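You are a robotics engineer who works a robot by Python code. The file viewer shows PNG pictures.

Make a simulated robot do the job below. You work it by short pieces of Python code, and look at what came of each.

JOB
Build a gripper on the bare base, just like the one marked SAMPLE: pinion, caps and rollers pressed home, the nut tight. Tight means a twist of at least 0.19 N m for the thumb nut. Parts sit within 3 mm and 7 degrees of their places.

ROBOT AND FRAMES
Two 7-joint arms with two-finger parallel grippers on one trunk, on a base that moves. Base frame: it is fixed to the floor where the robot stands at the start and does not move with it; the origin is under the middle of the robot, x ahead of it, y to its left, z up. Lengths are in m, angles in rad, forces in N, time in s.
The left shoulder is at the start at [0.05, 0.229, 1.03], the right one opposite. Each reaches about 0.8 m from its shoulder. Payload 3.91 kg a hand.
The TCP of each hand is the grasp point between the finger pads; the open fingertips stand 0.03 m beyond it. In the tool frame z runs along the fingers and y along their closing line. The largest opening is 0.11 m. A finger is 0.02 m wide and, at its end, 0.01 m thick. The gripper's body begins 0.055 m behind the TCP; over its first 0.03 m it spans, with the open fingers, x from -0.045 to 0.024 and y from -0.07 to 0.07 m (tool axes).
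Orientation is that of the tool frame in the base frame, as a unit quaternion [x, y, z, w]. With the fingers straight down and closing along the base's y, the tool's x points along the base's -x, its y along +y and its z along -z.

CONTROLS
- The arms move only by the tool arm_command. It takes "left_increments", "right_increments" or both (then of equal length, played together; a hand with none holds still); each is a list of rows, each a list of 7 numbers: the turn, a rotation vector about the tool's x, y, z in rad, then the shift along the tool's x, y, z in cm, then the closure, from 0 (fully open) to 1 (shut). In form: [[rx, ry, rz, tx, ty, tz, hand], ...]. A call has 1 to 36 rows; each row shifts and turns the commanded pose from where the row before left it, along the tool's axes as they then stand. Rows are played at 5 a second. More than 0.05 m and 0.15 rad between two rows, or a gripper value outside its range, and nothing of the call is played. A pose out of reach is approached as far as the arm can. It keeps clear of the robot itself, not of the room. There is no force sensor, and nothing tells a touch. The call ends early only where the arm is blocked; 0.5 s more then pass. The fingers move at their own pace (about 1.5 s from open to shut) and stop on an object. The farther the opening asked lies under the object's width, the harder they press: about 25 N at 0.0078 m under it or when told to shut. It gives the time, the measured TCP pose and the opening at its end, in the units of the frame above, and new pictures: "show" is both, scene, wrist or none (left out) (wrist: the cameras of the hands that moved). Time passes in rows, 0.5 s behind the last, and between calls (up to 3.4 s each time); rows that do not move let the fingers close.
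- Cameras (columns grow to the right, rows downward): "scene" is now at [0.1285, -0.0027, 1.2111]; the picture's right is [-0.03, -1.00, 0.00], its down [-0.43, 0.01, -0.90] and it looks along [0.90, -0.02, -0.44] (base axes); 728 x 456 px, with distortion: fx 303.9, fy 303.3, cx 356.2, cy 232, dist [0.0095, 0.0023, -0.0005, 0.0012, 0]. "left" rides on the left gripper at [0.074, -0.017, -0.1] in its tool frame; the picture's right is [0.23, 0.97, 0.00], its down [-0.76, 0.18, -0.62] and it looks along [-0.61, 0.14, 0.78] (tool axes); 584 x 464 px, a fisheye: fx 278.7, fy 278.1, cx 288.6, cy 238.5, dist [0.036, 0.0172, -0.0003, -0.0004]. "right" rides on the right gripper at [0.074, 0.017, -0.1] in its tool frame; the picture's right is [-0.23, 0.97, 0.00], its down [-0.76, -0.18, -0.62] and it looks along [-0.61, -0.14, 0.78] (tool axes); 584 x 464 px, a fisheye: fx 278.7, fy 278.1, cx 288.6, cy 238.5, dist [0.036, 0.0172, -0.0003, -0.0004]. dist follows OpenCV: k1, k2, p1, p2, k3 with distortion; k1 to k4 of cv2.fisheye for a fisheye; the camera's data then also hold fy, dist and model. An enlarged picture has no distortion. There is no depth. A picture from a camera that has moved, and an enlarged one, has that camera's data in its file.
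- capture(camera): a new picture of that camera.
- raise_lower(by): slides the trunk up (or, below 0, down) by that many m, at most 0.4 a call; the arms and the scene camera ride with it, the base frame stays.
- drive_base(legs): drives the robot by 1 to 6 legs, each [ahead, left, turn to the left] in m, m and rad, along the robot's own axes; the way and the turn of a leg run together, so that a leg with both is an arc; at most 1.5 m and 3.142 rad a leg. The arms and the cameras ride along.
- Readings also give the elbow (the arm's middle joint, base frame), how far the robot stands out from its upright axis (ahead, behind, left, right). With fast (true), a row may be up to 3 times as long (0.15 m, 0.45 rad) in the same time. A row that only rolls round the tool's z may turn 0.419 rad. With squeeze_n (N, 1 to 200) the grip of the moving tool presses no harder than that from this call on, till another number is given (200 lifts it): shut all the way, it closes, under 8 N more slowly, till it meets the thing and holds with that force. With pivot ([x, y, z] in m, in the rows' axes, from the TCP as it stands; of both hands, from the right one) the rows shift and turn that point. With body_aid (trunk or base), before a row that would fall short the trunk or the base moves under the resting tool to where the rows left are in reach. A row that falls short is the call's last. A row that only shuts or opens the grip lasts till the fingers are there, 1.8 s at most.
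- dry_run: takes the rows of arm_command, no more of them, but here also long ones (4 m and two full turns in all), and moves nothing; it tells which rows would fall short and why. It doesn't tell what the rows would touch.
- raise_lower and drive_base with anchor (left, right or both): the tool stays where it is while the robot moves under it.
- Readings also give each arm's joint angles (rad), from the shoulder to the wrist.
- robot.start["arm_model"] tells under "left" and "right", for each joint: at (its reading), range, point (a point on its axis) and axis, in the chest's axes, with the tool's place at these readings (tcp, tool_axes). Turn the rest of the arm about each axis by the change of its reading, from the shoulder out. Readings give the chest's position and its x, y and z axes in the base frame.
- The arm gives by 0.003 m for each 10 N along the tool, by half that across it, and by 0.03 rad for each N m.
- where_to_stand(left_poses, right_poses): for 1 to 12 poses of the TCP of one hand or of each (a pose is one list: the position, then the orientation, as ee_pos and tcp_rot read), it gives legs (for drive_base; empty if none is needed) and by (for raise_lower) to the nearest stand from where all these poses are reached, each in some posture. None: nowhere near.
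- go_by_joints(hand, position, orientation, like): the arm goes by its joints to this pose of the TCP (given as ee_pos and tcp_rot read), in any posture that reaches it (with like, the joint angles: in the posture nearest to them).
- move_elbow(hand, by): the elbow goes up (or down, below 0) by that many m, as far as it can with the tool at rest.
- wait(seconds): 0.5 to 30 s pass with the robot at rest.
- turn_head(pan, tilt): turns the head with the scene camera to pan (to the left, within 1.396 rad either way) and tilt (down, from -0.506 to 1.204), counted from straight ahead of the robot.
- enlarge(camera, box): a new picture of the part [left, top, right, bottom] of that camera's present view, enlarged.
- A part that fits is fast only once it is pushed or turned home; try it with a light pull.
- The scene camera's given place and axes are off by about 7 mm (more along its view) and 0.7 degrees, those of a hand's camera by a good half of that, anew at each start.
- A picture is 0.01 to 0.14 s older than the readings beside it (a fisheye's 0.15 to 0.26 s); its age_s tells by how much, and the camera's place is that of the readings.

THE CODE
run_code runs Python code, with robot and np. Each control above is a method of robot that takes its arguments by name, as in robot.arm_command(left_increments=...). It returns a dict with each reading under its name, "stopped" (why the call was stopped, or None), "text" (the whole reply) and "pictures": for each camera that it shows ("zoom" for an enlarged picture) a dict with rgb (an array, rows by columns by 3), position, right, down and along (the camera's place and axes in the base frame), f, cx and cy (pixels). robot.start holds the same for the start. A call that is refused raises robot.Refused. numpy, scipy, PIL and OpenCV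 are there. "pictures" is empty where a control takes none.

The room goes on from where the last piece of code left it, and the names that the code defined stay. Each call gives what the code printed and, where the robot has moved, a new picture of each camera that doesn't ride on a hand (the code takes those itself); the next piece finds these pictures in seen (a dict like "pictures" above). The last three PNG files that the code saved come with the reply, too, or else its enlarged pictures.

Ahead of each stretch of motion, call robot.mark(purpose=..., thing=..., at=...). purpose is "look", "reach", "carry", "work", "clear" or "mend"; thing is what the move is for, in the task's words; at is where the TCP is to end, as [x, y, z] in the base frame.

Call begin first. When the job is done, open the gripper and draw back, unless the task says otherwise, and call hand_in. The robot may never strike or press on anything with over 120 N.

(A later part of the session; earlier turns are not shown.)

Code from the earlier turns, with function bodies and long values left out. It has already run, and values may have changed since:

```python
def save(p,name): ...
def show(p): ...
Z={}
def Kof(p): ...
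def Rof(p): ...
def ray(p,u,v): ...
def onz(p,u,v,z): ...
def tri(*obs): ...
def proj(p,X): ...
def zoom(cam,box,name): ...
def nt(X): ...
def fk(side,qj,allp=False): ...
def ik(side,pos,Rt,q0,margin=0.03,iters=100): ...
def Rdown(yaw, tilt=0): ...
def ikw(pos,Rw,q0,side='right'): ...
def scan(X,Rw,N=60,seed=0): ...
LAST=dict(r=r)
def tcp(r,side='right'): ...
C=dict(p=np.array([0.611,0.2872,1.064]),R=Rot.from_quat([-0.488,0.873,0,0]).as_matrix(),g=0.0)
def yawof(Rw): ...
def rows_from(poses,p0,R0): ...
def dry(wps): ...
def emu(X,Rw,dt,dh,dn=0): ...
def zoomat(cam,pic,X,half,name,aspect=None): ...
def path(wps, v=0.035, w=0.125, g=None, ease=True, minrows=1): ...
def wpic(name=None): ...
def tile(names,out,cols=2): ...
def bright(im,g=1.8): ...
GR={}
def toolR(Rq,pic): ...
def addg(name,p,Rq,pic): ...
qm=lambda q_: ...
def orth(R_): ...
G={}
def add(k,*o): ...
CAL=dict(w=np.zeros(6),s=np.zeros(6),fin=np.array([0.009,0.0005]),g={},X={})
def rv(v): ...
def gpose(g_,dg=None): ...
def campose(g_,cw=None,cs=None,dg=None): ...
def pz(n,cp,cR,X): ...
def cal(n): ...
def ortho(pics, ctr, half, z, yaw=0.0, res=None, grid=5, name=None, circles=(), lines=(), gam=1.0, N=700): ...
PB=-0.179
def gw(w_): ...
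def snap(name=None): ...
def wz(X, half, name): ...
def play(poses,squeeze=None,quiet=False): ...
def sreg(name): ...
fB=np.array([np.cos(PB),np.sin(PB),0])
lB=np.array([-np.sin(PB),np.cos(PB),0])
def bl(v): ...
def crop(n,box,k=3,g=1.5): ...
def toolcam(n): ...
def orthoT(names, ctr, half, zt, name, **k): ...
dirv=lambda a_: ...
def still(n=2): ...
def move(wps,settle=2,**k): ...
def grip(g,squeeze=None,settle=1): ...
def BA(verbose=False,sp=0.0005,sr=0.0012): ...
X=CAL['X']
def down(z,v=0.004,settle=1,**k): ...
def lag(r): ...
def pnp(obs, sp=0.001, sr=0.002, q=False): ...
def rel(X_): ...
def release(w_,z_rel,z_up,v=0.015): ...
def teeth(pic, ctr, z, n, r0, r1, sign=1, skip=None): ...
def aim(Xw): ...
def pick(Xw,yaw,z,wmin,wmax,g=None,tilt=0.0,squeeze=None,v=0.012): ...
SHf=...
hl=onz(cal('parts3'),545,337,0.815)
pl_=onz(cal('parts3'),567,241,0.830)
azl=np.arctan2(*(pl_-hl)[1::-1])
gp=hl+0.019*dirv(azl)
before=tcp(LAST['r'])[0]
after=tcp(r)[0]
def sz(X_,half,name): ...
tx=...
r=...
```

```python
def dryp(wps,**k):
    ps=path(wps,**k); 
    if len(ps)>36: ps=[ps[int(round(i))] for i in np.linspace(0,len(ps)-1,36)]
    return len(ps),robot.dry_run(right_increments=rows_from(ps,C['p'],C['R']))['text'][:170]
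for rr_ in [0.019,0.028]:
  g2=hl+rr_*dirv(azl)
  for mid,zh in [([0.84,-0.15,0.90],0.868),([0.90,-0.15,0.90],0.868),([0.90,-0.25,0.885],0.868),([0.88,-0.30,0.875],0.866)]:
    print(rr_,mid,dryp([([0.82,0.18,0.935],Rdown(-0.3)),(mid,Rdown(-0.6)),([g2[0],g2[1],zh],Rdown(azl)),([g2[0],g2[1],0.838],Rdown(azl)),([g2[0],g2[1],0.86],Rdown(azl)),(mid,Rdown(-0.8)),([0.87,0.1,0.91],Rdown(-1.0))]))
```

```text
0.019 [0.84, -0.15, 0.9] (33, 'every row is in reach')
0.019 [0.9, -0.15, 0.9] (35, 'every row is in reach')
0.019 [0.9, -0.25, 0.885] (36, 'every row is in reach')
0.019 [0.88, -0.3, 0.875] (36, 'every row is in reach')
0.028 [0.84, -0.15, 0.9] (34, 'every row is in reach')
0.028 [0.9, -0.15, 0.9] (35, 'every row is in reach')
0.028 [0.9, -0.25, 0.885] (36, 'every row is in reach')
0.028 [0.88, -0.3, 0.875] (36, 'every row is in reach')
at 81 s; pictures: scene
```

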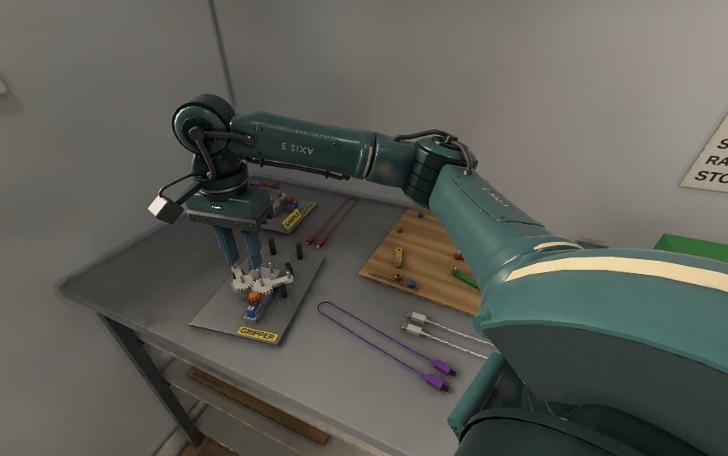

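```python
r=move([([0.82,0.18,0.935],Rdown(-0.3)),([0.87,-0.15,0.895],Rdown(-0.6)),([gp[0],gp[1],0.868],Rdown(azl))],g=gw(0.028))
snap(); pw=wz(hl+0.02*dirv(azl),75,'w36a')
O=ortho([pw],(hl+0.025*dirv(azl))[:2],0.045,0.8152,azl,name='o1')
```

```text
t 85.8 tcp [ 0.777  -0.3255  0.8677] meas-cmd mm [-0.3  0.1 -0.3] rot mrad [ 0.7  1.9 -0.8] width 0.0286 elbow [0.5162, -0.367, 1.2018] q [1.04, 2.56, -1.655, 2.011, -1.297, 1.054, -2.194] chest [0.3051, 0.0279, 1.0803]
at 86 s; pictures: scene, w36a.png, o1.png
```

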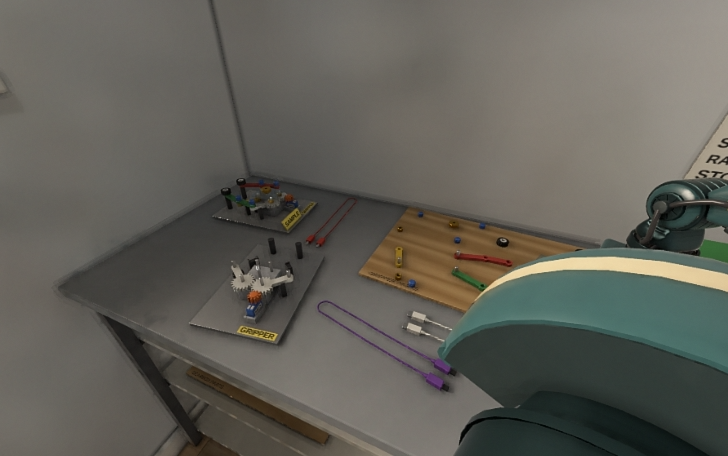

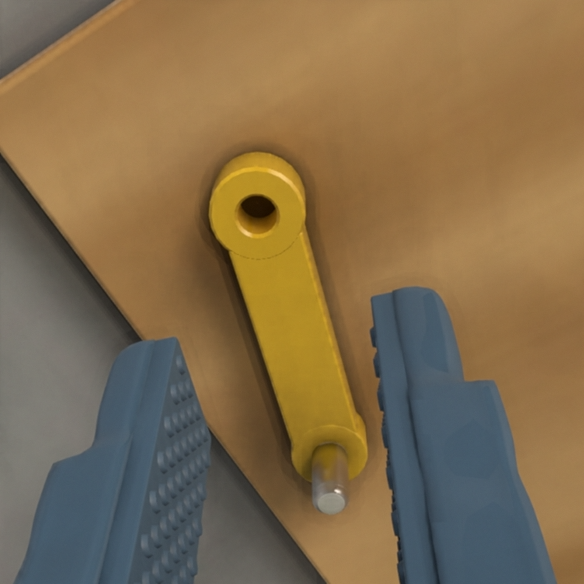

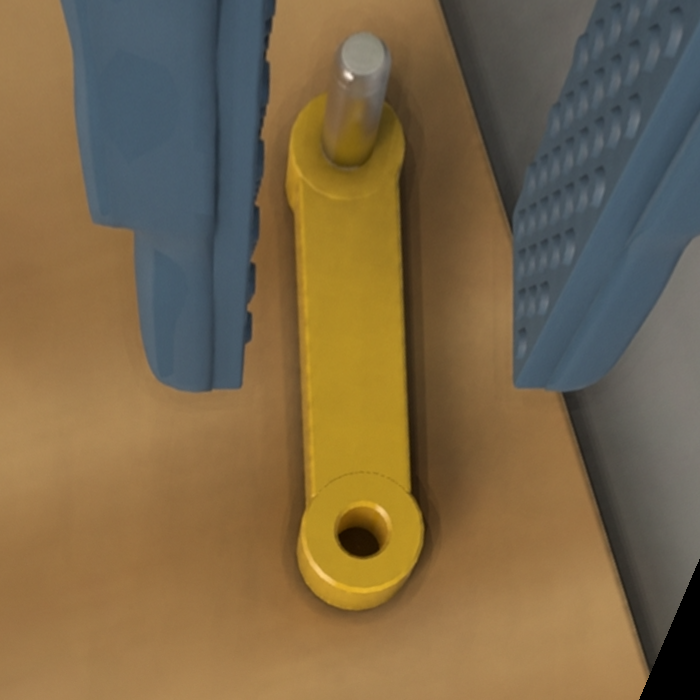

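```python
hub=O['tow'](363,530); pin=O['tow'](347,143); azl=np.arctan2(*(pin-hub)[1::-1]); gp=hub+0.018*dirv(azl); print(gp,azl)
xy=aim(gp)
n,tx=dryp([([xy[0],xy[1],0.859],Rdown(azl)),([xy[0],xy[1],0.8395],Rdown(azl))],v=0.012); print(tx)
ok='every row' in tx and pick(gp,azl,0.8395,0.010,0.015)
snap(); pw=wz(hub+0.02*dirv(azl),80,'w37a')
if ok:
    FR=X['FRt'].copy(); yR=PB-np.radians(49.3); tg=FR+0.018*dirv(yR); zc=0.8611+0.004+0.0325
    p0=C['p'].copy()
    wp=[(np.r_[p0[:2],0.858],C['R']),([0.81,-0.29,0.88],C['R']),([0.87,-0.12,0.90],Rdown(-0.85)),([tg[0],tg[1]-0.07,0.915],Rdown(yR)),([tg[0],tg[1],0.910],Rdown(yR)),([tg[0],tg[1],zc],Rdown(yR))]
    n,tx=dryp(wp); print(tx)
    if 'every row' in tx:
        robot.mark(purpose='carry',thing='yellow link',at=[tg[0],tg[1],0.87])
        r=move(wp)
        snap(); a=wz(FR+[-0.005,0.0,0.005],95,'w38a'); s=sz(FR+[-0.005,-0.005,0.0],26,'s38a')
```

```text
[ 0.7773 -0.3269  0.8152] -0.6754382074599287
every row is in reach
t 87.0 tcp [ 0.7773 -0.3269  0.839 ] meas-cmd mm [-0.3  0.1 -0.5] rot mrad [-0.6  4.4 -5.4] width 0.0286 elbow [0.5296, -0.3701, 1.1911] q [1.063, 2.515, -1.738, 1.991, -1.347, 0.99, -2.215] chest [0.3051, 0.0279, 1.0803]
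t 88.0 tcp [ 0.7773 -0.327   0.839 ] meas-cmd mm [-0.3  0.  -0.5] rot mrad [-0.6  4.4 -5.4] width 0.012 elbow [0.5296, -0.3701, 1.1911] q [1.063, 2.515, -1.738, 1.99, -1.346, 0.99, -2.215] chest [0.305, 0.0279, 1.0803]
every row is in reach
t 92.5 tcp [0.8689 0.2446 0.8977] meas-cmd mm [-0.   0.   0.1] rot mrad [ 1.7 -1.  -3.3] width 0.012 elbow [0.8139, -0.0447, 1.022] q [1.278, 0.794, -1.094, 1.452, -1.813, 1.801, -0.648] chest [0.304, 0.0283, 1.0816]
at 93 s; pictures: scene, w37a.png, w38a.png, s38a.png
```

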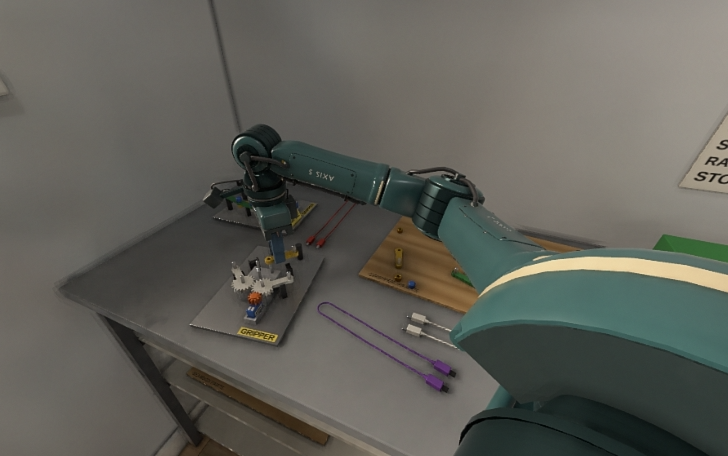

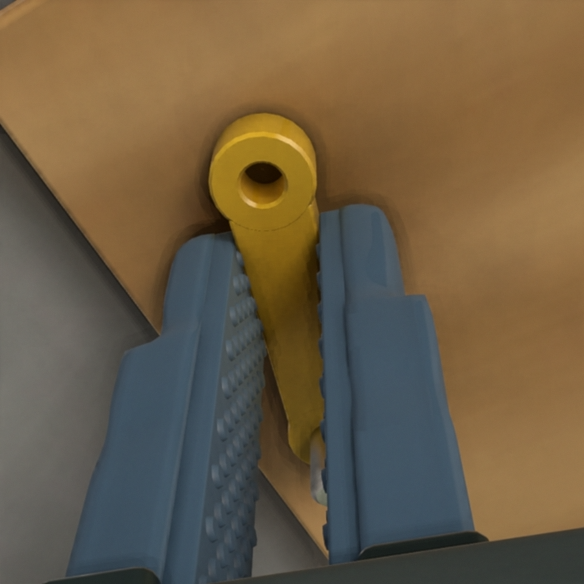

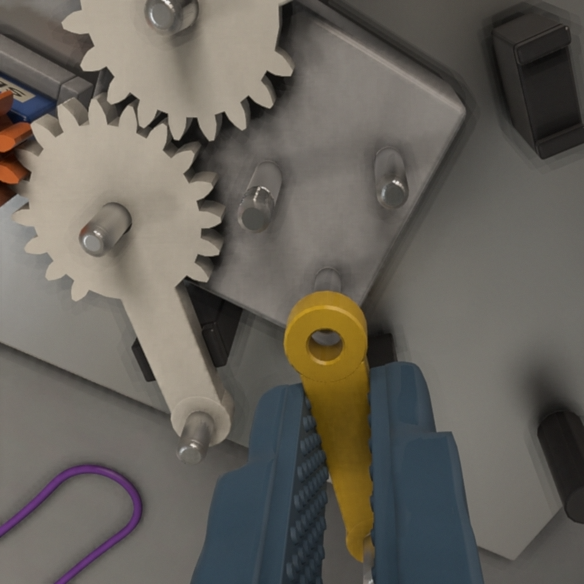

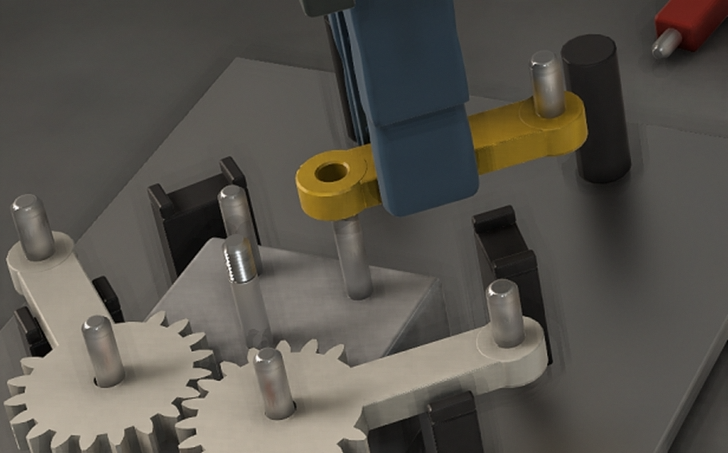

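```python
pnp([('w38a','RRt',92,243),('w38a','STt',254,219),('w38a','FLt',393,197),('w38a','RLt',158,13)])
pnp([('s38a','RRt',267,356),('s38a','STt',234,245),('s38a','FLt',231,193),('s38a','RLt',96,324)])
a=cal('w38a'); s=cal('s38a')
Hh,e=tri((a,325,346),(s,331,173)); d=Hh-X['FRt']; print('hole',bl(d),e)
Pn=onz(s,542,59,Hh[2]+0.015); print(np.degrees(np.arctan2(*(Pn-Hh)[1::-1])-PB),np.linalg.norm((Pn-Hh)[:2])); tp,tR=gpose(LAST['g']); print('tool',tR.T@(Hh-tp),np.degrees(yawof(tR)-PB))
print('gear pin',rel(tri((a,191,455),(s,502,287))[0]),rel(X['pinRR']))
```

```text
pnp w38 [ 0.7  0.1 -0.1 -0.3  0.3  0.5] res [-1.4  0.8 -0.7  0.6  0.5 -2.4  1.5  0.9]
pnp S_w38 [ 0.1 -0.1  0.1 -0.1  0.1  0.1] res [-0.4  0.2  2.2 -0.8  0.   0.6 -1.7 -0. ]
hole [ 0.0454  0.9396 11.5039] [0.15, 0.15]
-49.85289363465002 0.04977069232181034
tool [ 0.0189 -0.0001  0.025 ] -49.470257183161465
gear pin [ 33.4 -58.  859.8] [ 33.  -58.  859.9]
at 93 s; pictures: none, as the robot has not moved
```

```python
def enter(d,z1,z2,Rw=None):
    # correct by -d on the way to z1, then sink to z2; True if it went in freely
    Rw=C['R'] if Rw is None else Rw; xy=C['p'][:2]-np.array(d)[:2]
    ps=[(np.r_[xy,z1],Rw,C['g'])]; n=max(1,int(np.ceil((z1-z2)/0.003)))
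    ps+=[(np.r_[xy,z1+(z2-z1)*(i+1)/n],Rw,C['g']) for i in range(n)]
    r=play(ps+[ps[-1]]); return lag(r)<0.0018
ok=enter(d,0.896,0.8895)
if ok:
    r=down(0.8685,v=0.005,settle=2)
snap(); a=wz(FR+[-0.005,0.0,-0.015],95,'w39a'); s=sz(FR+[-0.005,-0.005,-0.01],26,'s39a')
```

```text
t 93.6 tcp [0.8682 0.2434 0.8898] meas-cmd mm [-0.5 -0.2  0.3] rot mrad [ 5.5  1.5 -3.3] width 0.012 elbow [0.8164, -0.0488, 1.0216] q [1.26, 0.803, -1.096, 1.461, -1.819, 1.782, -0.648] chest [0.304, 0.0284, 1.0816]
t 95.1 tcp [0.8688 0.2425 0.8703] meas-cmd mm [ 0.1 -1.1  1.8] rot mrad [ 7.2  0.5 -3.3] width 0.012 elbow [0.8104, -0.0516, 1.0128] q [1.227, 0.803, -1.108, 1.457, -1.834, 1.74, -0.651] chest [0.3038, 0.0284, 1.0816]
at 95 s; pictures: scene, w39a.png, s39a.png
```

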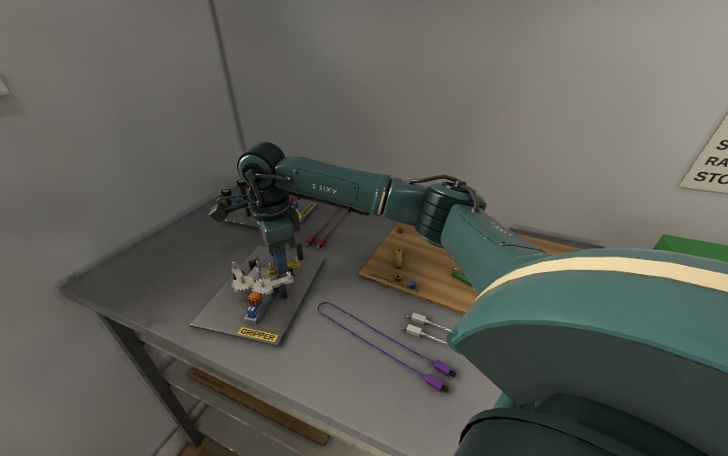

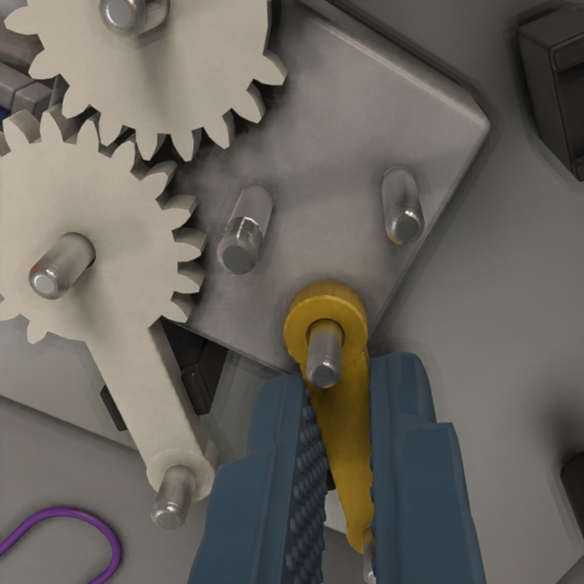

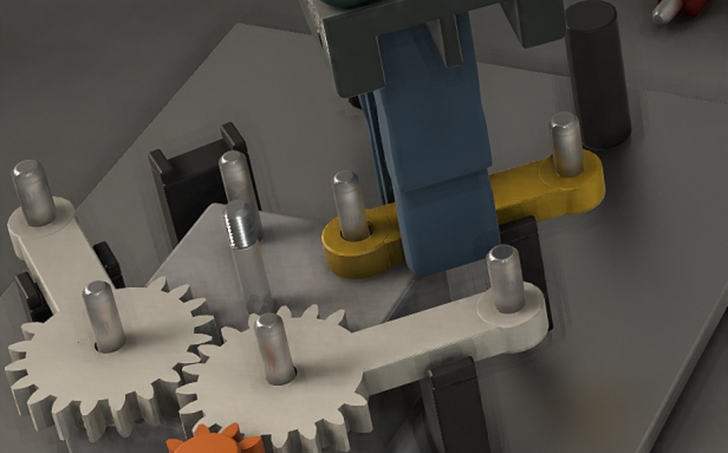

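```python
robot.mark(purpose='clear',thing='yellow link',at=[C['p'][0],C['p'][1],0.905])
r=release(0.023,0.870,0.905)
snap(); a=wz(FR+[0.0,-0.015,-0.015],85,'w40a'); s=sz(FR+[-0.005,-0.005,-0.01],26,'s40a')
hl=X['l1hole']; azl=np.arctan2(*(hl-X['l1pin'])[1::-1]); gp=hl-0.018*dirv(azl)
robot.mark(purpose='reach',thing='yellow link',at=[gp[0],gp[1],0.84])
r=move([([0.89,0.18,0.912],Rdown(-0.8)),([gp[0]-0.005,gp[1]+0.025,0.89],Rdown(azl-0.03)),([gp[0],gp[1],0.868],Rdown(azl))],g=gw(0.028),w=0.145)
snap(); pw=wz(hl-0.02*dirv(azl),75,'w41a')
O=ortho([pw],(hl-0.025*dirv(azl))[:2],0.045,0.8150,azl,name='o1')
tile(['w40a','s40a'],'t1.png')
```

```text
t 97.3 tcp [0.8691 0.2427 0.9071] meas-cmd mm [ 0.4 -0.9  2.1] rot mrad [-2.7 -0.7 -3.3] width 0.0229 elbow [0.8174, -0.0453, 1.026] q [1.293, 0.792, -1.091, 1.449, -1.806, 1.82, -0.646] chest [0.304, 0.0283, 1.0816]
t 99.6 tcp [0.9612 0.0004 0.8693] meas-cmd mm [-0.5 -2.2  1.3] rot mrad [ 2.  -0.1  0.1] width 0.028 elbow [0.779, -0.2399, 1.0653] q [1.054, 1.454, -1.072, 1.581, -1.627, 1.553, -2.098] chest [0.304, 0.0283, 1.0816]
at 100 s; pictures: scene, w41a.png, o1.png, t1.png
```

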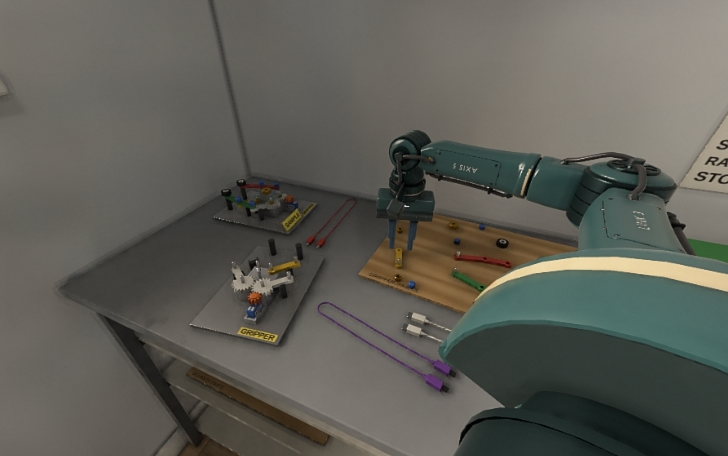

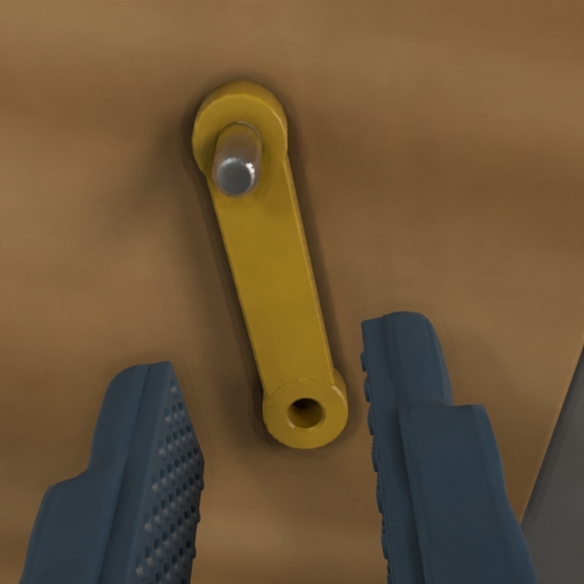

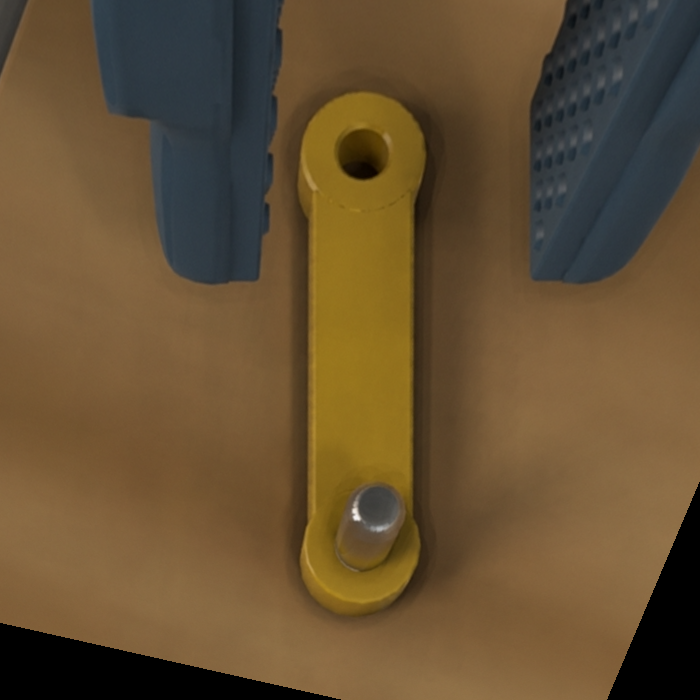

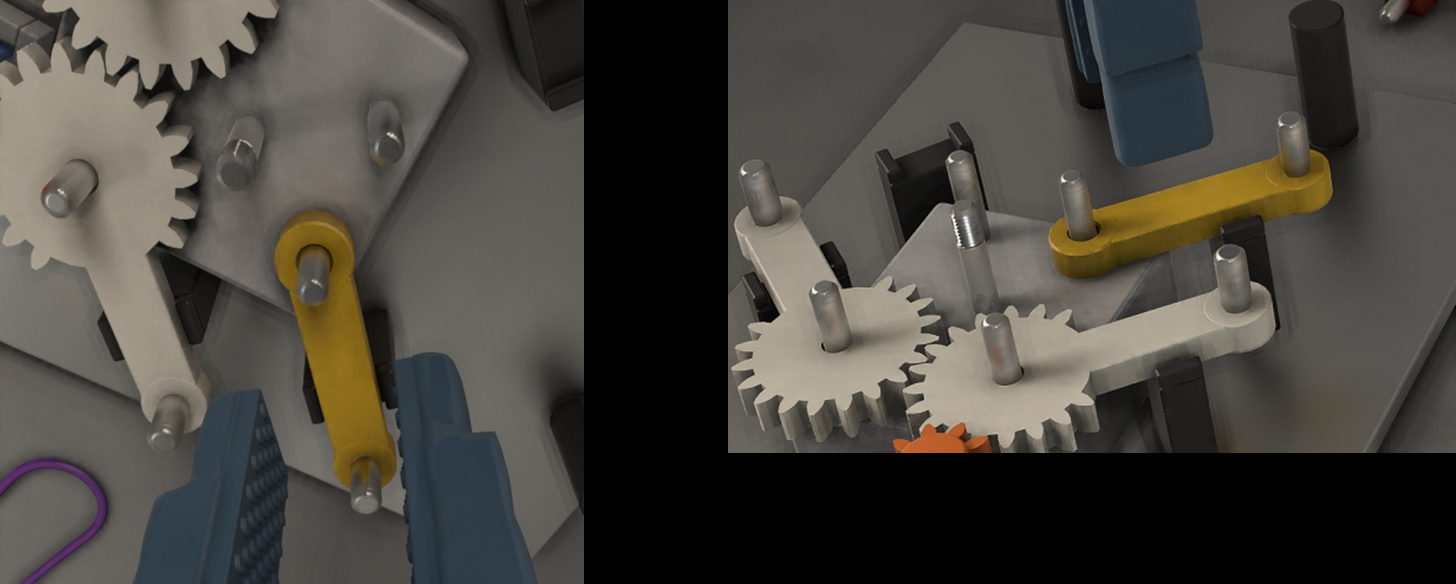

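```python
hub=O['tow'](364,153); pin=O['tow'](363,541); azl=np.arctan2(*(hub-pin)[1::-1]); gp=hub-0.018*dirv(azl); print(gp,azl)
ok=pick(gp,azl,0.8385,0.010,0.015)
pnp([('w40a','RRt',54,203),('w40a','STt',232,177),('w40a','FLt',387,151),('w40a','FRt',311,293)])
pnp([('s40a','RRt',266,320),('s40a','STt',234,209),('s40a','FLt',231,158),('s40a','RLt',96,288),('s40a','FRt',343,177)])
X['pinFR'],e=tri((cal('w40a'),366,503),(cal('s40a'),561,120)); X['pinRR'],e2=tri((cal('w40a'),163,440),(cal('s40a'),501,252)); print(rel(X['pinFR']),e,rel(X['pinRR']),e2,np.linalg.norm(X['pinFR']-X['pinRR']))
if ok:
    FL=X['FLt'].copy(); aL=PB+np.radians(49.3); yL=aL-np.pi; tg=FL+0.018*dirv(aL); zc=0.8611+0.004+0.0325
    p0=C['p'].copy()
    wp=[(np.r_[p0[:2],0.875],C['R']),([p0[0]-0.01,p0[1]+0.04,0.91],Rdown(azl-0.3)),([tg[0]+0.015,tg[1]-0.04,0.917],Rdown(yL+0.15)),([tg[0],tg[1],0.910],Rdown(yL)),([tg[0],tg[1],zc],Rdown(yL))]
    robot.mark(purpose='carry',thing='yellow link',at=[tg[0],tg[1],0.87])
    r=move(wp,w=0.145)
    snap(); a=wz(FL+[0.008,0.003,0.005],105,'w42a'); s=sz(FL+[0.0,0.0,0.0],26,'s42a')
```

```text
[0.962  0.0008 0.815 ] -0.060699426691956035
t 100.7 tcp [0.9625 0.0011 0.8392] meas-cmd mm [-0.  -2.   0.7] rot mrad [0.  0.  0.7] width 0.028 elbow [0.7797, -0.2363, 1.0587] q [1.004, 1.44, -1.1, 1.566, -1.639, 1.477, -2.098] chest [0.3041, 0.0283, 1.0816]
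t 101.7 tcp [0.9624 0.0009 0.8393] meas-cmd mm [-0.1 -2.2  0.8] rot mrad [0.  0.  0.7] width 0.0121 elbow [0.7797, -0.2363, 1.0587] q [1.004, 1.442, -1.1, 1.566, -1.639, 1.477, -2.098] chest [0.304, 0.0283, 1.0816]
pnp w40 [ 1.1  1.7 -1.  -0.1 -0.1  0.8] res [ 0.5  1.   0.9 -0.4 -0.8 -1.4 -0.3  0.5]
pnp S_w40 [-0.2 -0.3  0.1 -0.2  0.3  0.3] res [ 0.2  0.4  1.9 -0.6 -0.3 -0.1 -2.   0.1  0.4  0.2]
[ 78.8 -52.3 859.6] [0.13, 0.13] [ 33.2 -58.  859.7] [0.1, 0.1] 0.04593730807614491
t 106.2 tcp [0.8811 0.2978 0.8976] meas-cmd mm [ 2.2 -1.2  0. ] rot mrad [-2.6  1.2 -4.4] width 0.0121 elbow [0.8041, 0.0137, 1.0304] q [1.344, 0.611, -1.129, 1.182, -1.864, 1.78, 0.693] chest [0.3046, 0.0266, 1.0815]
at 106 s; pictures: scene, w42a.png, s42a.png
```

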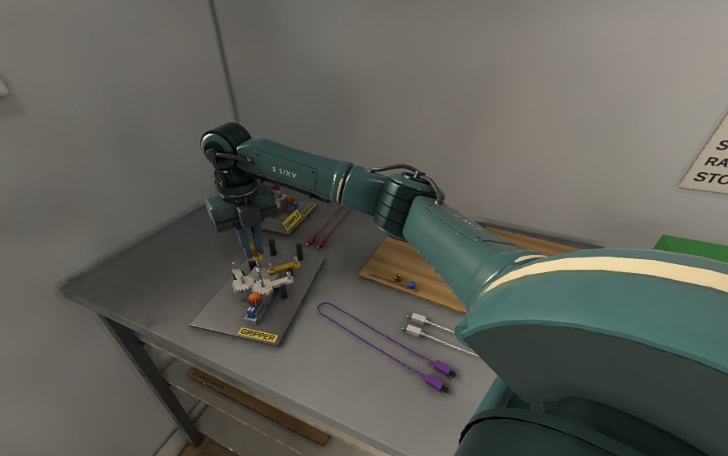

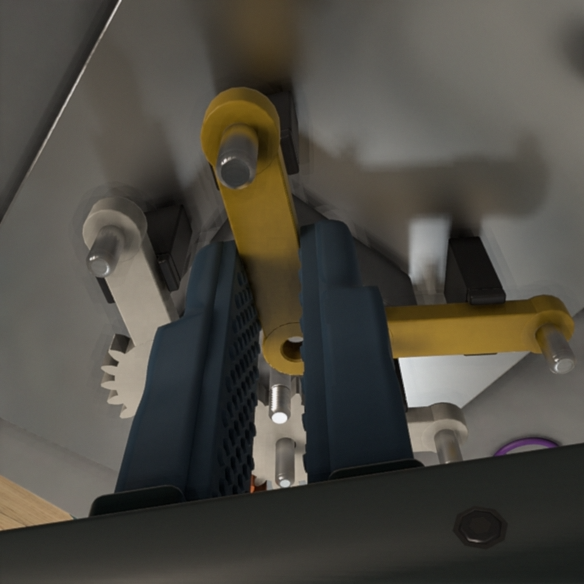

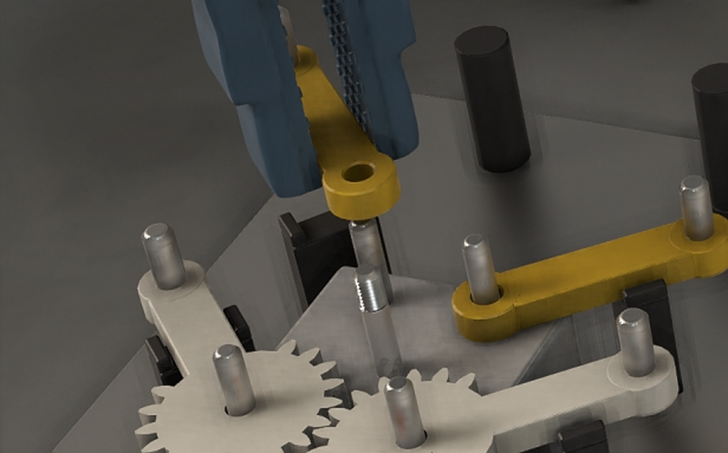

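```python
pnp([('w42a','RRt',284,483),('w42a','STt',279,416),('w42a','pinFR',564,367),('w42a','pinRL',97,268)])
pnp([('s42a','RRt',398,384),('s42a','STt',367,271),('s42a','FRt',474,241),('s42a','RLt',227,352),('s42a','pinRL',155,231),('s42a','pinFR',693,183)])
a=cal('w42a'); s=cal('s42a')
Hh,e=tri((a,294,348),(s,358,173)); d=Hh-X['FLt']; print('hole',bl(d),e)
Pn=onz(a,236,174,Hh[2]+0.0148); print(np.degrees(np.arctan2(*(Pn-Hh)[1::-1])-PB),np.linalg.norm((Pn-Hh)[:2])); tp,tR=gpose(LAST['g']); print('tool',tR.T@(Hh-tp),tR.T@(Pn-tp),np.degrees(yawof(tR)+np.pi-PB))
O=ortho([a],X['FLt'][:2]+0.02*dirv(aL)[:2],0.04,Hh[2],aL,name='o1',circles=[(X['FLt'],0.0033,'red'),(X['FLt'],0.0079,'red'),(X['FLt']+0.05*dirv(aL),0.0072,'red')],gam=1.5,N=640)
```

```text
pnp w42 [ 0.8 -0.7 -0.8  0.4  0.9  0.7] res [ 0.5  1.7  1.   0.9 -1.4 -1.6  0.2 -1. ]
pnp S_w42 [ 0.1 -0.  -0.1 -0.3  0.3  0.2] res [-0.1 -0.1  0.5  0.9  0.9 -0.4 -1.3 -0.4  0.3  0.1 -0.2 -0. ]
hole [ 2.9791 -0.2218 11.8878] [0.45, 0.45]
47.973963987054134 0.04957393769644323
tool [-0.0173 -0.0009  0.024 ] [0.0322 0.0001 0.0091] 49.076143644929196
at 106 s; pictures: o1.png
```

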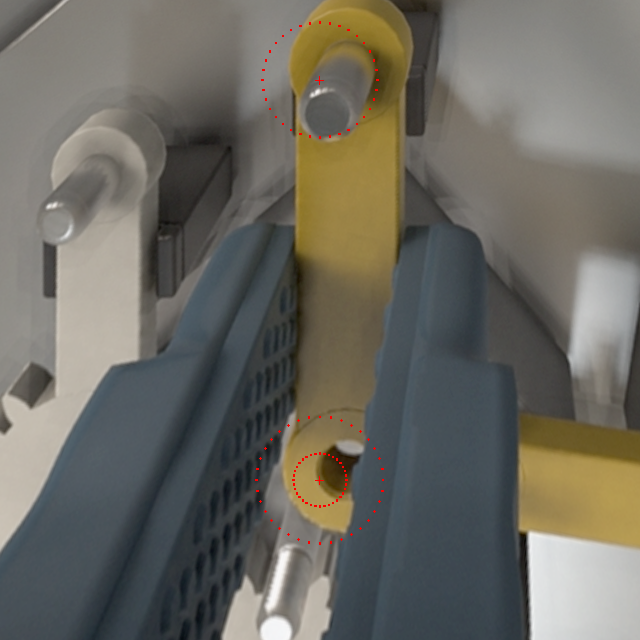

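```python
d=0.0030*fB-0.0009*lB
r=move([(np.r_[C['p'][:2]-d[:2],0.8958],Rdown(yL+0.008))],v=0.003,ease=False)
snap(); a=wz(FL+[0.008,0.003,0.005],105,'w43a'); s=sz(FL+[0.0,0.0,0.0],26,'s43a')
```

```text
t 107.1 tcp [0.8777 0.2968 0.8955] meas-cmd mm [ 1.6 -3.6 -0.3] rot mrad [-0.7  1.9  0.2] width 0.0121 elbow [0.8081, 0.0112, 1.0294] q [1.34, 0.611, -1.131, 1.192, -1.864, 1.778, 0.695] chest [0.3048, 0.0265, 1.0815]
at 107 s; pictures: scene, w43a.png, s43a.png
```

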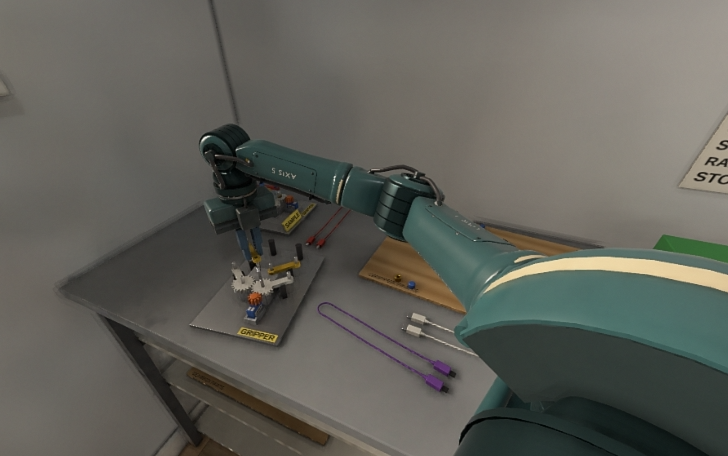

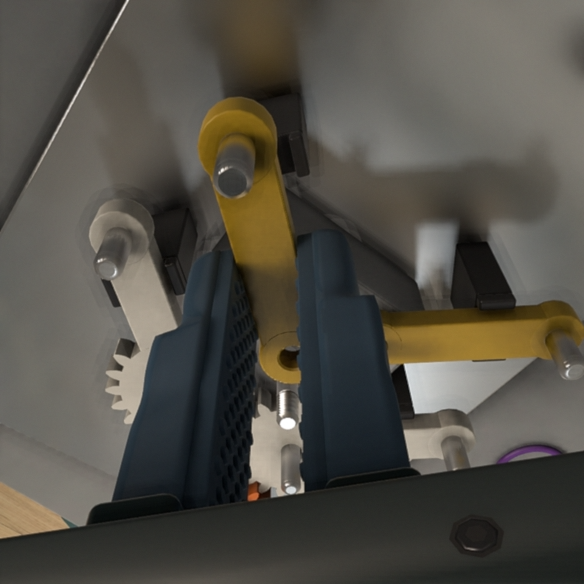

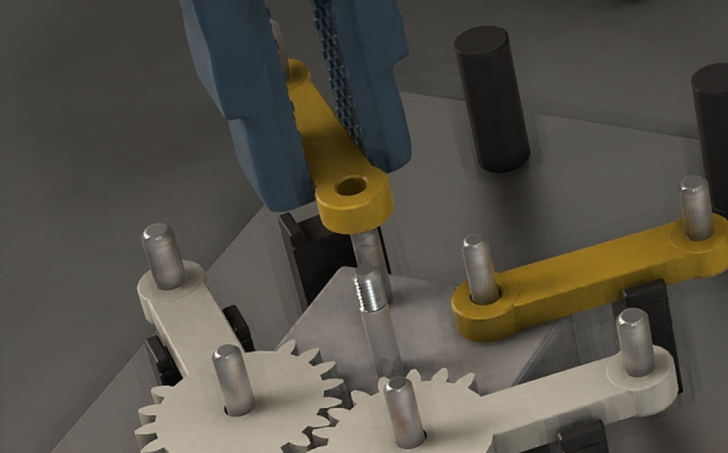

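```python
pnp([('w43a','RRt',291,490),('w43a','STt',287,423),('w43a','pinFR',575,373),('w43a','pinRL',104,269)],sp=0.002)
pnp([('s43a','RRt',398,384),('s43a','STt',367,271),('s43a','FRt',474,241),('s43a','RLt',227,352),('s43a','pinRL',155,231),('s43a','pinFR',693,183)])
a=cal('w43a'); s=cal('s43a'); tp,tR=gpose(LAST['g'])
zh=tp[2]-0.024
print(bl(onz(s,351,186,zh)-X['FLt']),bl(tp+tR@np.array([-0.0178,-0.0002,0.024])-X['FLt']))
O=ortho([a],X['FLt'][:2]+0.02*dirv(aL)[:2],0.04,zh,aL,name='o1',circles=[(X['FLt'],0.0033,'red'),(X['FLt'],0.0079,'red'),(X['FLt']+0.05*dirv(aL),0.0072,'red')],gam=1.5,N=640)
```

```text
pnp w43 [ 0.2  2.  -0.6 -0.3  0.6 -1. ] res [-1.2  1.7  0.6 -0.3 -0.5 -0.3  0.6 -0.9]
pnp S_w43 [ 0.  -0.  -0.  -0.3  0.3  0.3] res [-0.1 -0.1  0.5  0.9  0.9 -0.4 -1.3 -0.4  0.3  0.1 -0.2 -0.1]
[0.2088 0.8725 9.9545] [-0.923  -0.2562 10.0055]
at 107 s; pictures: o1.png
```

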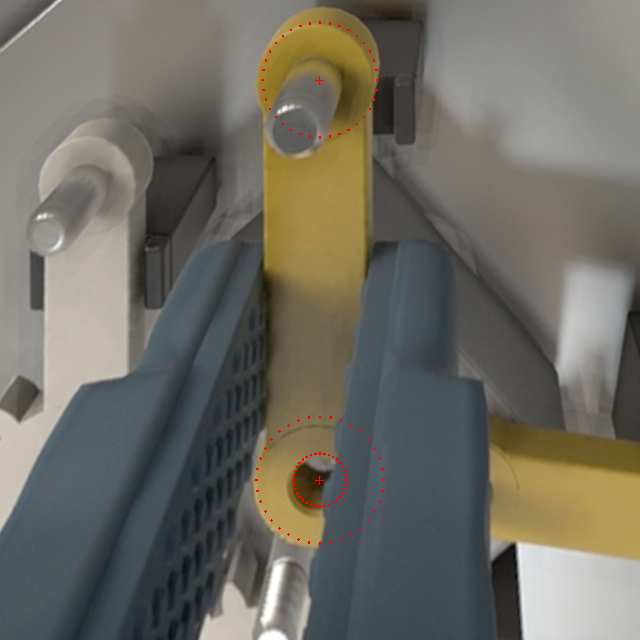

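```python
ok=enter(-0.0003*fB+0.0002*lB,0.894,0.889)
if ok:
    r=down(0.8675,v=0.005,settle=2)
snap(); a=wz(FL+[0.008,0.003,-0.015],105,'w44a'); s=sz(FL+[0.0,0.0,-0.005],26,'s44a')
```

```text
t 108.0 tcp [0.8793 0.2985 0.8928] meas-cmd mm [ 2.9 -1.7  3.8] rot mrad [ 0.7 -1.9 -2.3] width 0.0121 elbow [0.8004, 0.0114, 1.0291] q [1.333, 0.611, -1.133, 1.194, -1.868, 1.772, 0.696] chest [0.3046, 0.0263, 1.0817]
at 108 s; pictures: scene, w44a.png, s44a.png
```

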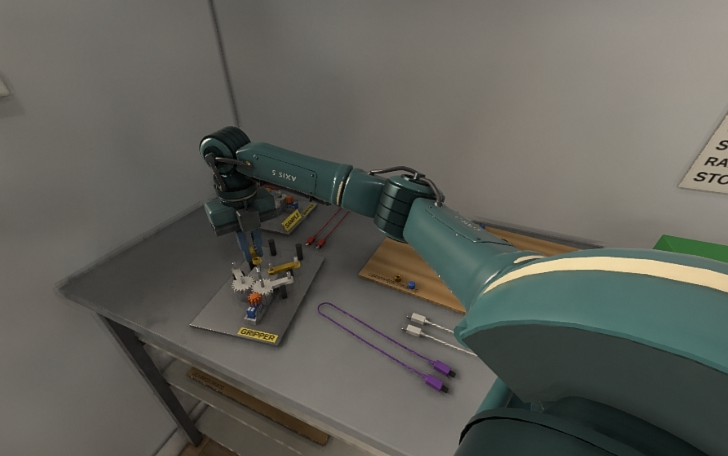

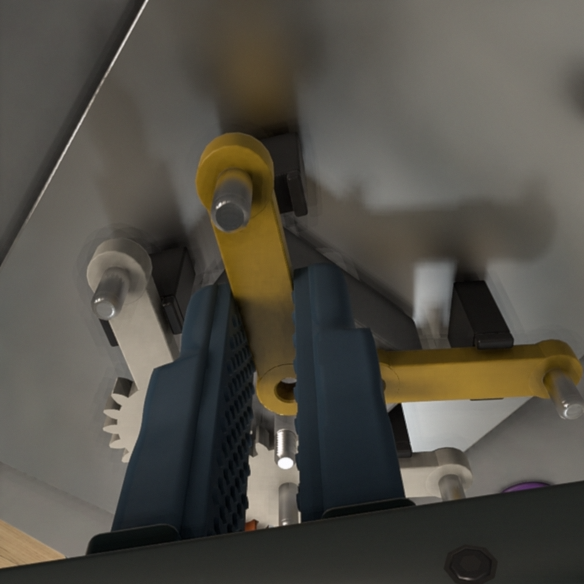

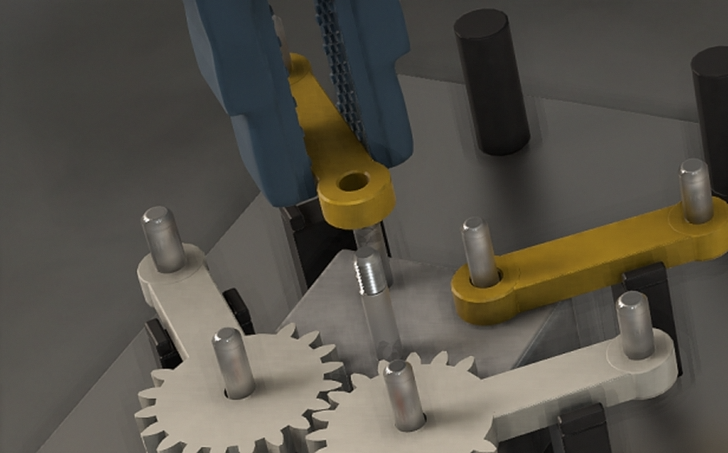

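```python
pnp([('w44a','STt',285,463),('w44a','pinFR',573,411),('w44a','pinRL',102,310)],sp=0.002)
pnp([('s44a','RRt',398,367),('s44a','STt',367,254),('s44a','FRt',474,224),('s44a','RLt',227,335),('s44a','pinRL',155,214),('s44a','pinFR',693,166)])
a=cal('w44a'); s=cal('s44a'); tp,tR=gpose(LAST['g']); print(tp)
for zh in [0.867,0.868,0.869,0.870]: print(zh,bl(onz(s,353,181,zh)-X['FLt']),bl(onz(a,287,389,zh)-X['FLt']),bl(onz(a,230,216,zh+0.0148)-0.05*dirv(aL)-X['FLt']))
z2=wz(FL+[0.0,0.0,0.008],49,'w44b')
O=ortho([a,z2],X['FLt'][:2],0.02,0.869,aL,name='o1',circles=[(X['FLt'],0.0033,'red'),(X['FLt'],0.0079,'red')],gam=1.5,N=500)
tile([crop('s44a',[280,140,440,300],4)],'t1.png',cols=1)
```

```text
pnp w44 [-1.5  0.5 -1.  -0.6 -0.1 -1.2] res [ 0.5 -0.2 -0.6  1.2  0.  -0.8]
pnp S_w44 [ 0.1  0.  -0.1 -0.3  0.3  0.4] res [-0.2 -0.2  0.5  0.9  0.9 -0.4 -1.2 -0.4  0.4  0.2 -0.3 -0.1]
[0.8778 0.299  0.8918]
0.867 [0.5633 1.3823 6.0919] [-1.3973  0.2617  6.0919] [-1.0655  0.0832 20.8919]
0.868 [-0.4801  0.5871  7.0919] [-0.8034  0.7207  7.0919] [-0.6829  0.2716 21.8919]
0.869 [-1.5235 -0.2081  8.0919] [-0.2096  1.1797  8.0919] [-0.3002  0.4601 22.8919]
0.87 [-2.5669 -1.0034  9.0919] [0.3843 1.6388 9.0919] [ 0.0825  0.6485 23.8919]
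at 108 s; pictures: w44b.png, o1.png, t1.png
```

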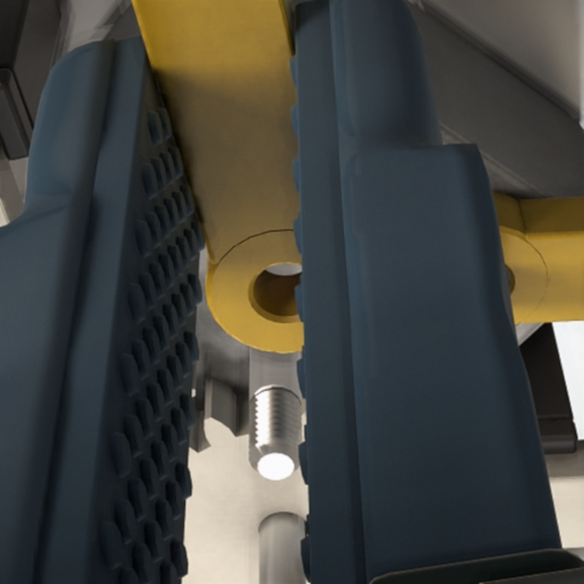

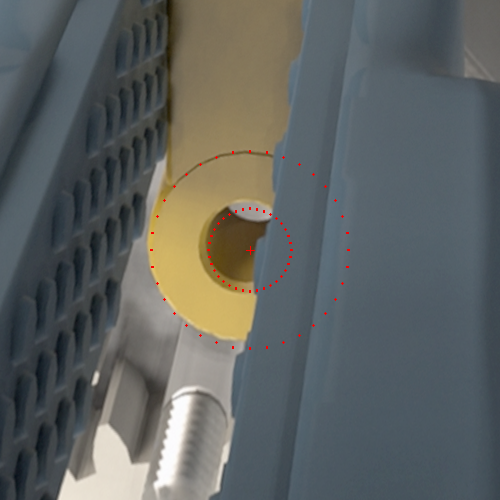

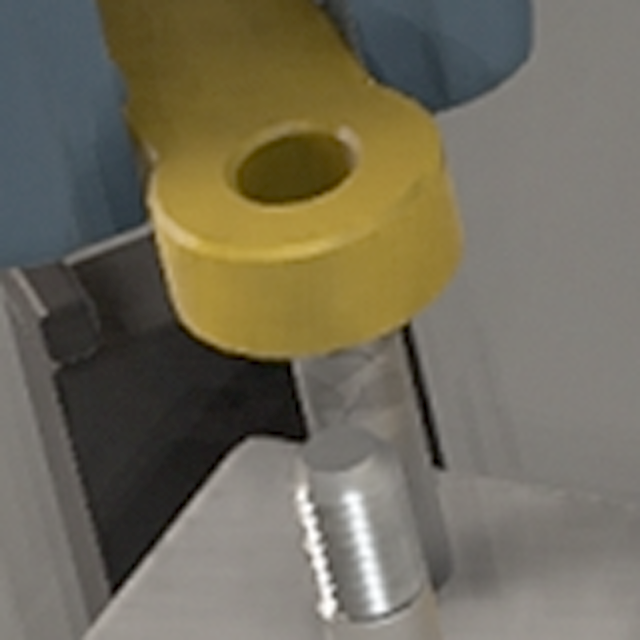

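```python
ok=enter(-0.0007*fB+0.0006*lB,0.8915,0.888)
if ok:
    r=down(0.8675,v=0.005,settle=2)
snap(); a=wz(FL+[0.008,0.003,-0.015],105,'w45a'); s=sz(FL+[0.0,0.0,-0.005],26,'s45a')
```

```text
t 109.1 tcp [0.878  0.2983 0.8893] meas-cmd mm [ 1.1 -1.2  1.3] rot mrad [ 0.7 -1.9 -2.3] width 0.0121 elbow [0.8034, 0.0126, 1.0257] q [1.328, 0.613, -1.134, 1.196, -1.869, 1.765, 0.695] chest [0.3049, 0.0265, 1.0815]
t 110.6 tcp [0.8785 0.2989 0.8699] meas-cmd mm [ 1.6 -0.6  2.4] rot mrad [-1.9 -0.7 -1.6] width 0.0121 elbow [0.8025, 0.009, 1.0207] q [1.297, 0.611, -1.147, 1.189, -1.883, 1.728, 0.691] chest [0.3048, 0.0264, 1.0816]
at 111 s; pictures: scene, w45a.png, s45a.png
```

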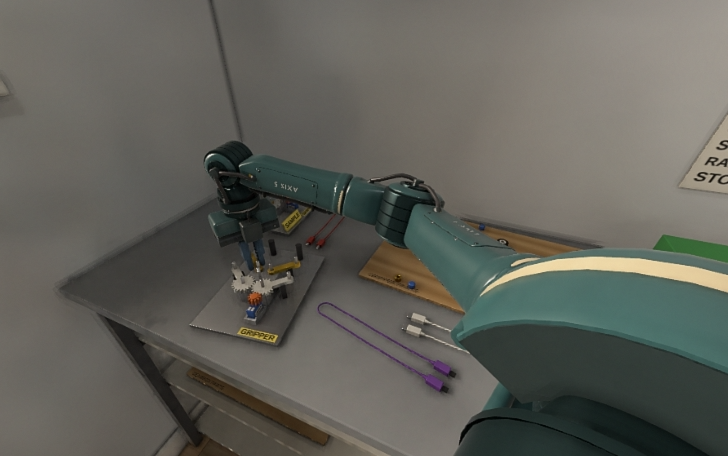

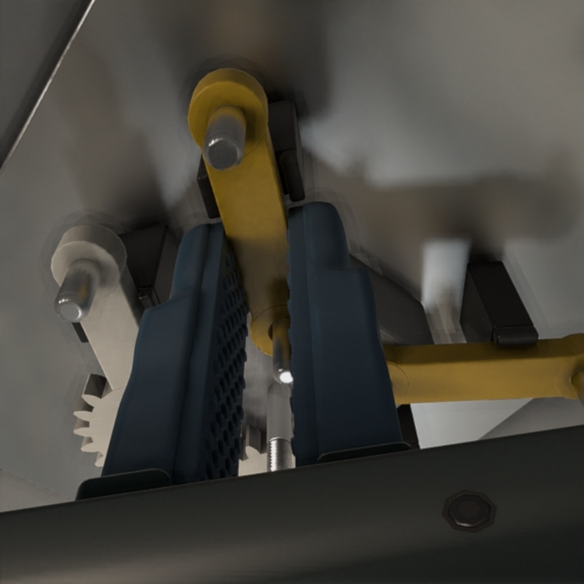

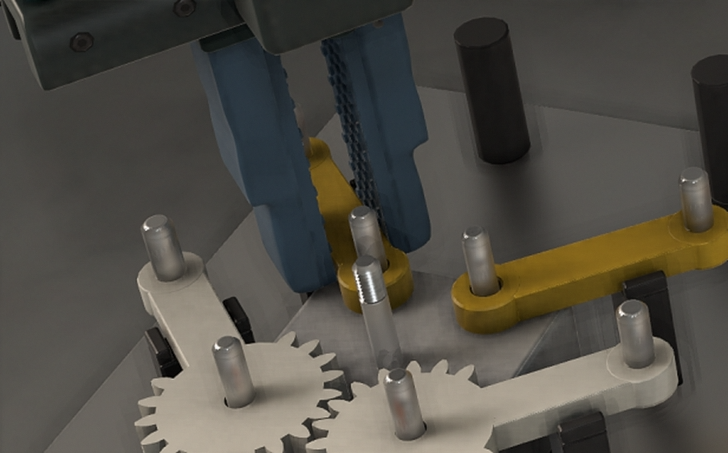

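```python
robot.mark(purpose='clear',thing='yellow link',at=[C['p'][0],C['p'][1],0.905])
r=release(0.024,0.869,0.905)
snap(); a=wz(FL+[0.008,0.012,-0.005],90,'w46a'); s=sz(FL+[0.0,0.0,-0.005],26,'s46a')
gm=onz(cal('sp4'),131,208,0.815); ge=onz(cal('sp4'),303,272,0.815); azg=np.arctan2(*(gm-ge)[1::-1]); print(gm,ge,azg,np.arctan2(*(X['greenpin']-gm)[1::-1]))
gp=(gm+ge)/2; yg=azg-np.pi
wp=[([0.885,0.24,0.915],Rdown(-2.4)),([gp[0],gp[1]+0.04,0.89],Rdown(yg)),([gp[0],gp[1],0.868],Rdown(yg))]
print(dryp(wp))
robot.mark(purpose='reach',thing='green finger',at=[gp[0],gp[1],0.839])
r=move(wp,g=gw(0.028))
snap(); pw=wz(gp+0.02*dirv(azg),100,'w47a')
O=ortho([pw],(gp+0.025*dirv(azg))[:2],0.065,0.8150,azg,name='o1',N=780)
tile(['w46a','s46a'],'t1.png')
```

```text
t 112.8 tcp [0.8776 0.2987 0.9069] meas-cmd mm [ 0.7 -0.8  1.9] rot mrad [ 0.7 -1.9 -1.6] width 0.0239 elbow [0.8037, 0.0116, 1.0351] q [1.358, 0.611, -1.131, 1.196, -1.857, 1.796, 0.698] chest [0.3047, 0.0265, 1.0815]
[ 0.8708 -0.1568  0.815 ] [ 0.8464 -0.1971  0.815 ] 1.027339696136874 0.8278898052080699
(15, 'every row is in reach')
t 116.3 tcp [ 0.8594 -0.1788  0.8695] meas-cmd mm [ 0.8 -1.9  1.5] rot mrad [ 6.2  1.2 -7.9] width 0.0281 elbow [0.6363, -0.3555, 1.1579] q [1.059, 2.145, -1.395, 2.012, -1.426, 1.22, -0.284] chest [0.3047, 0.0278, 1.0822]
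at 116 s; pictures: scene, w47a.png, o1.png, t1.png
```

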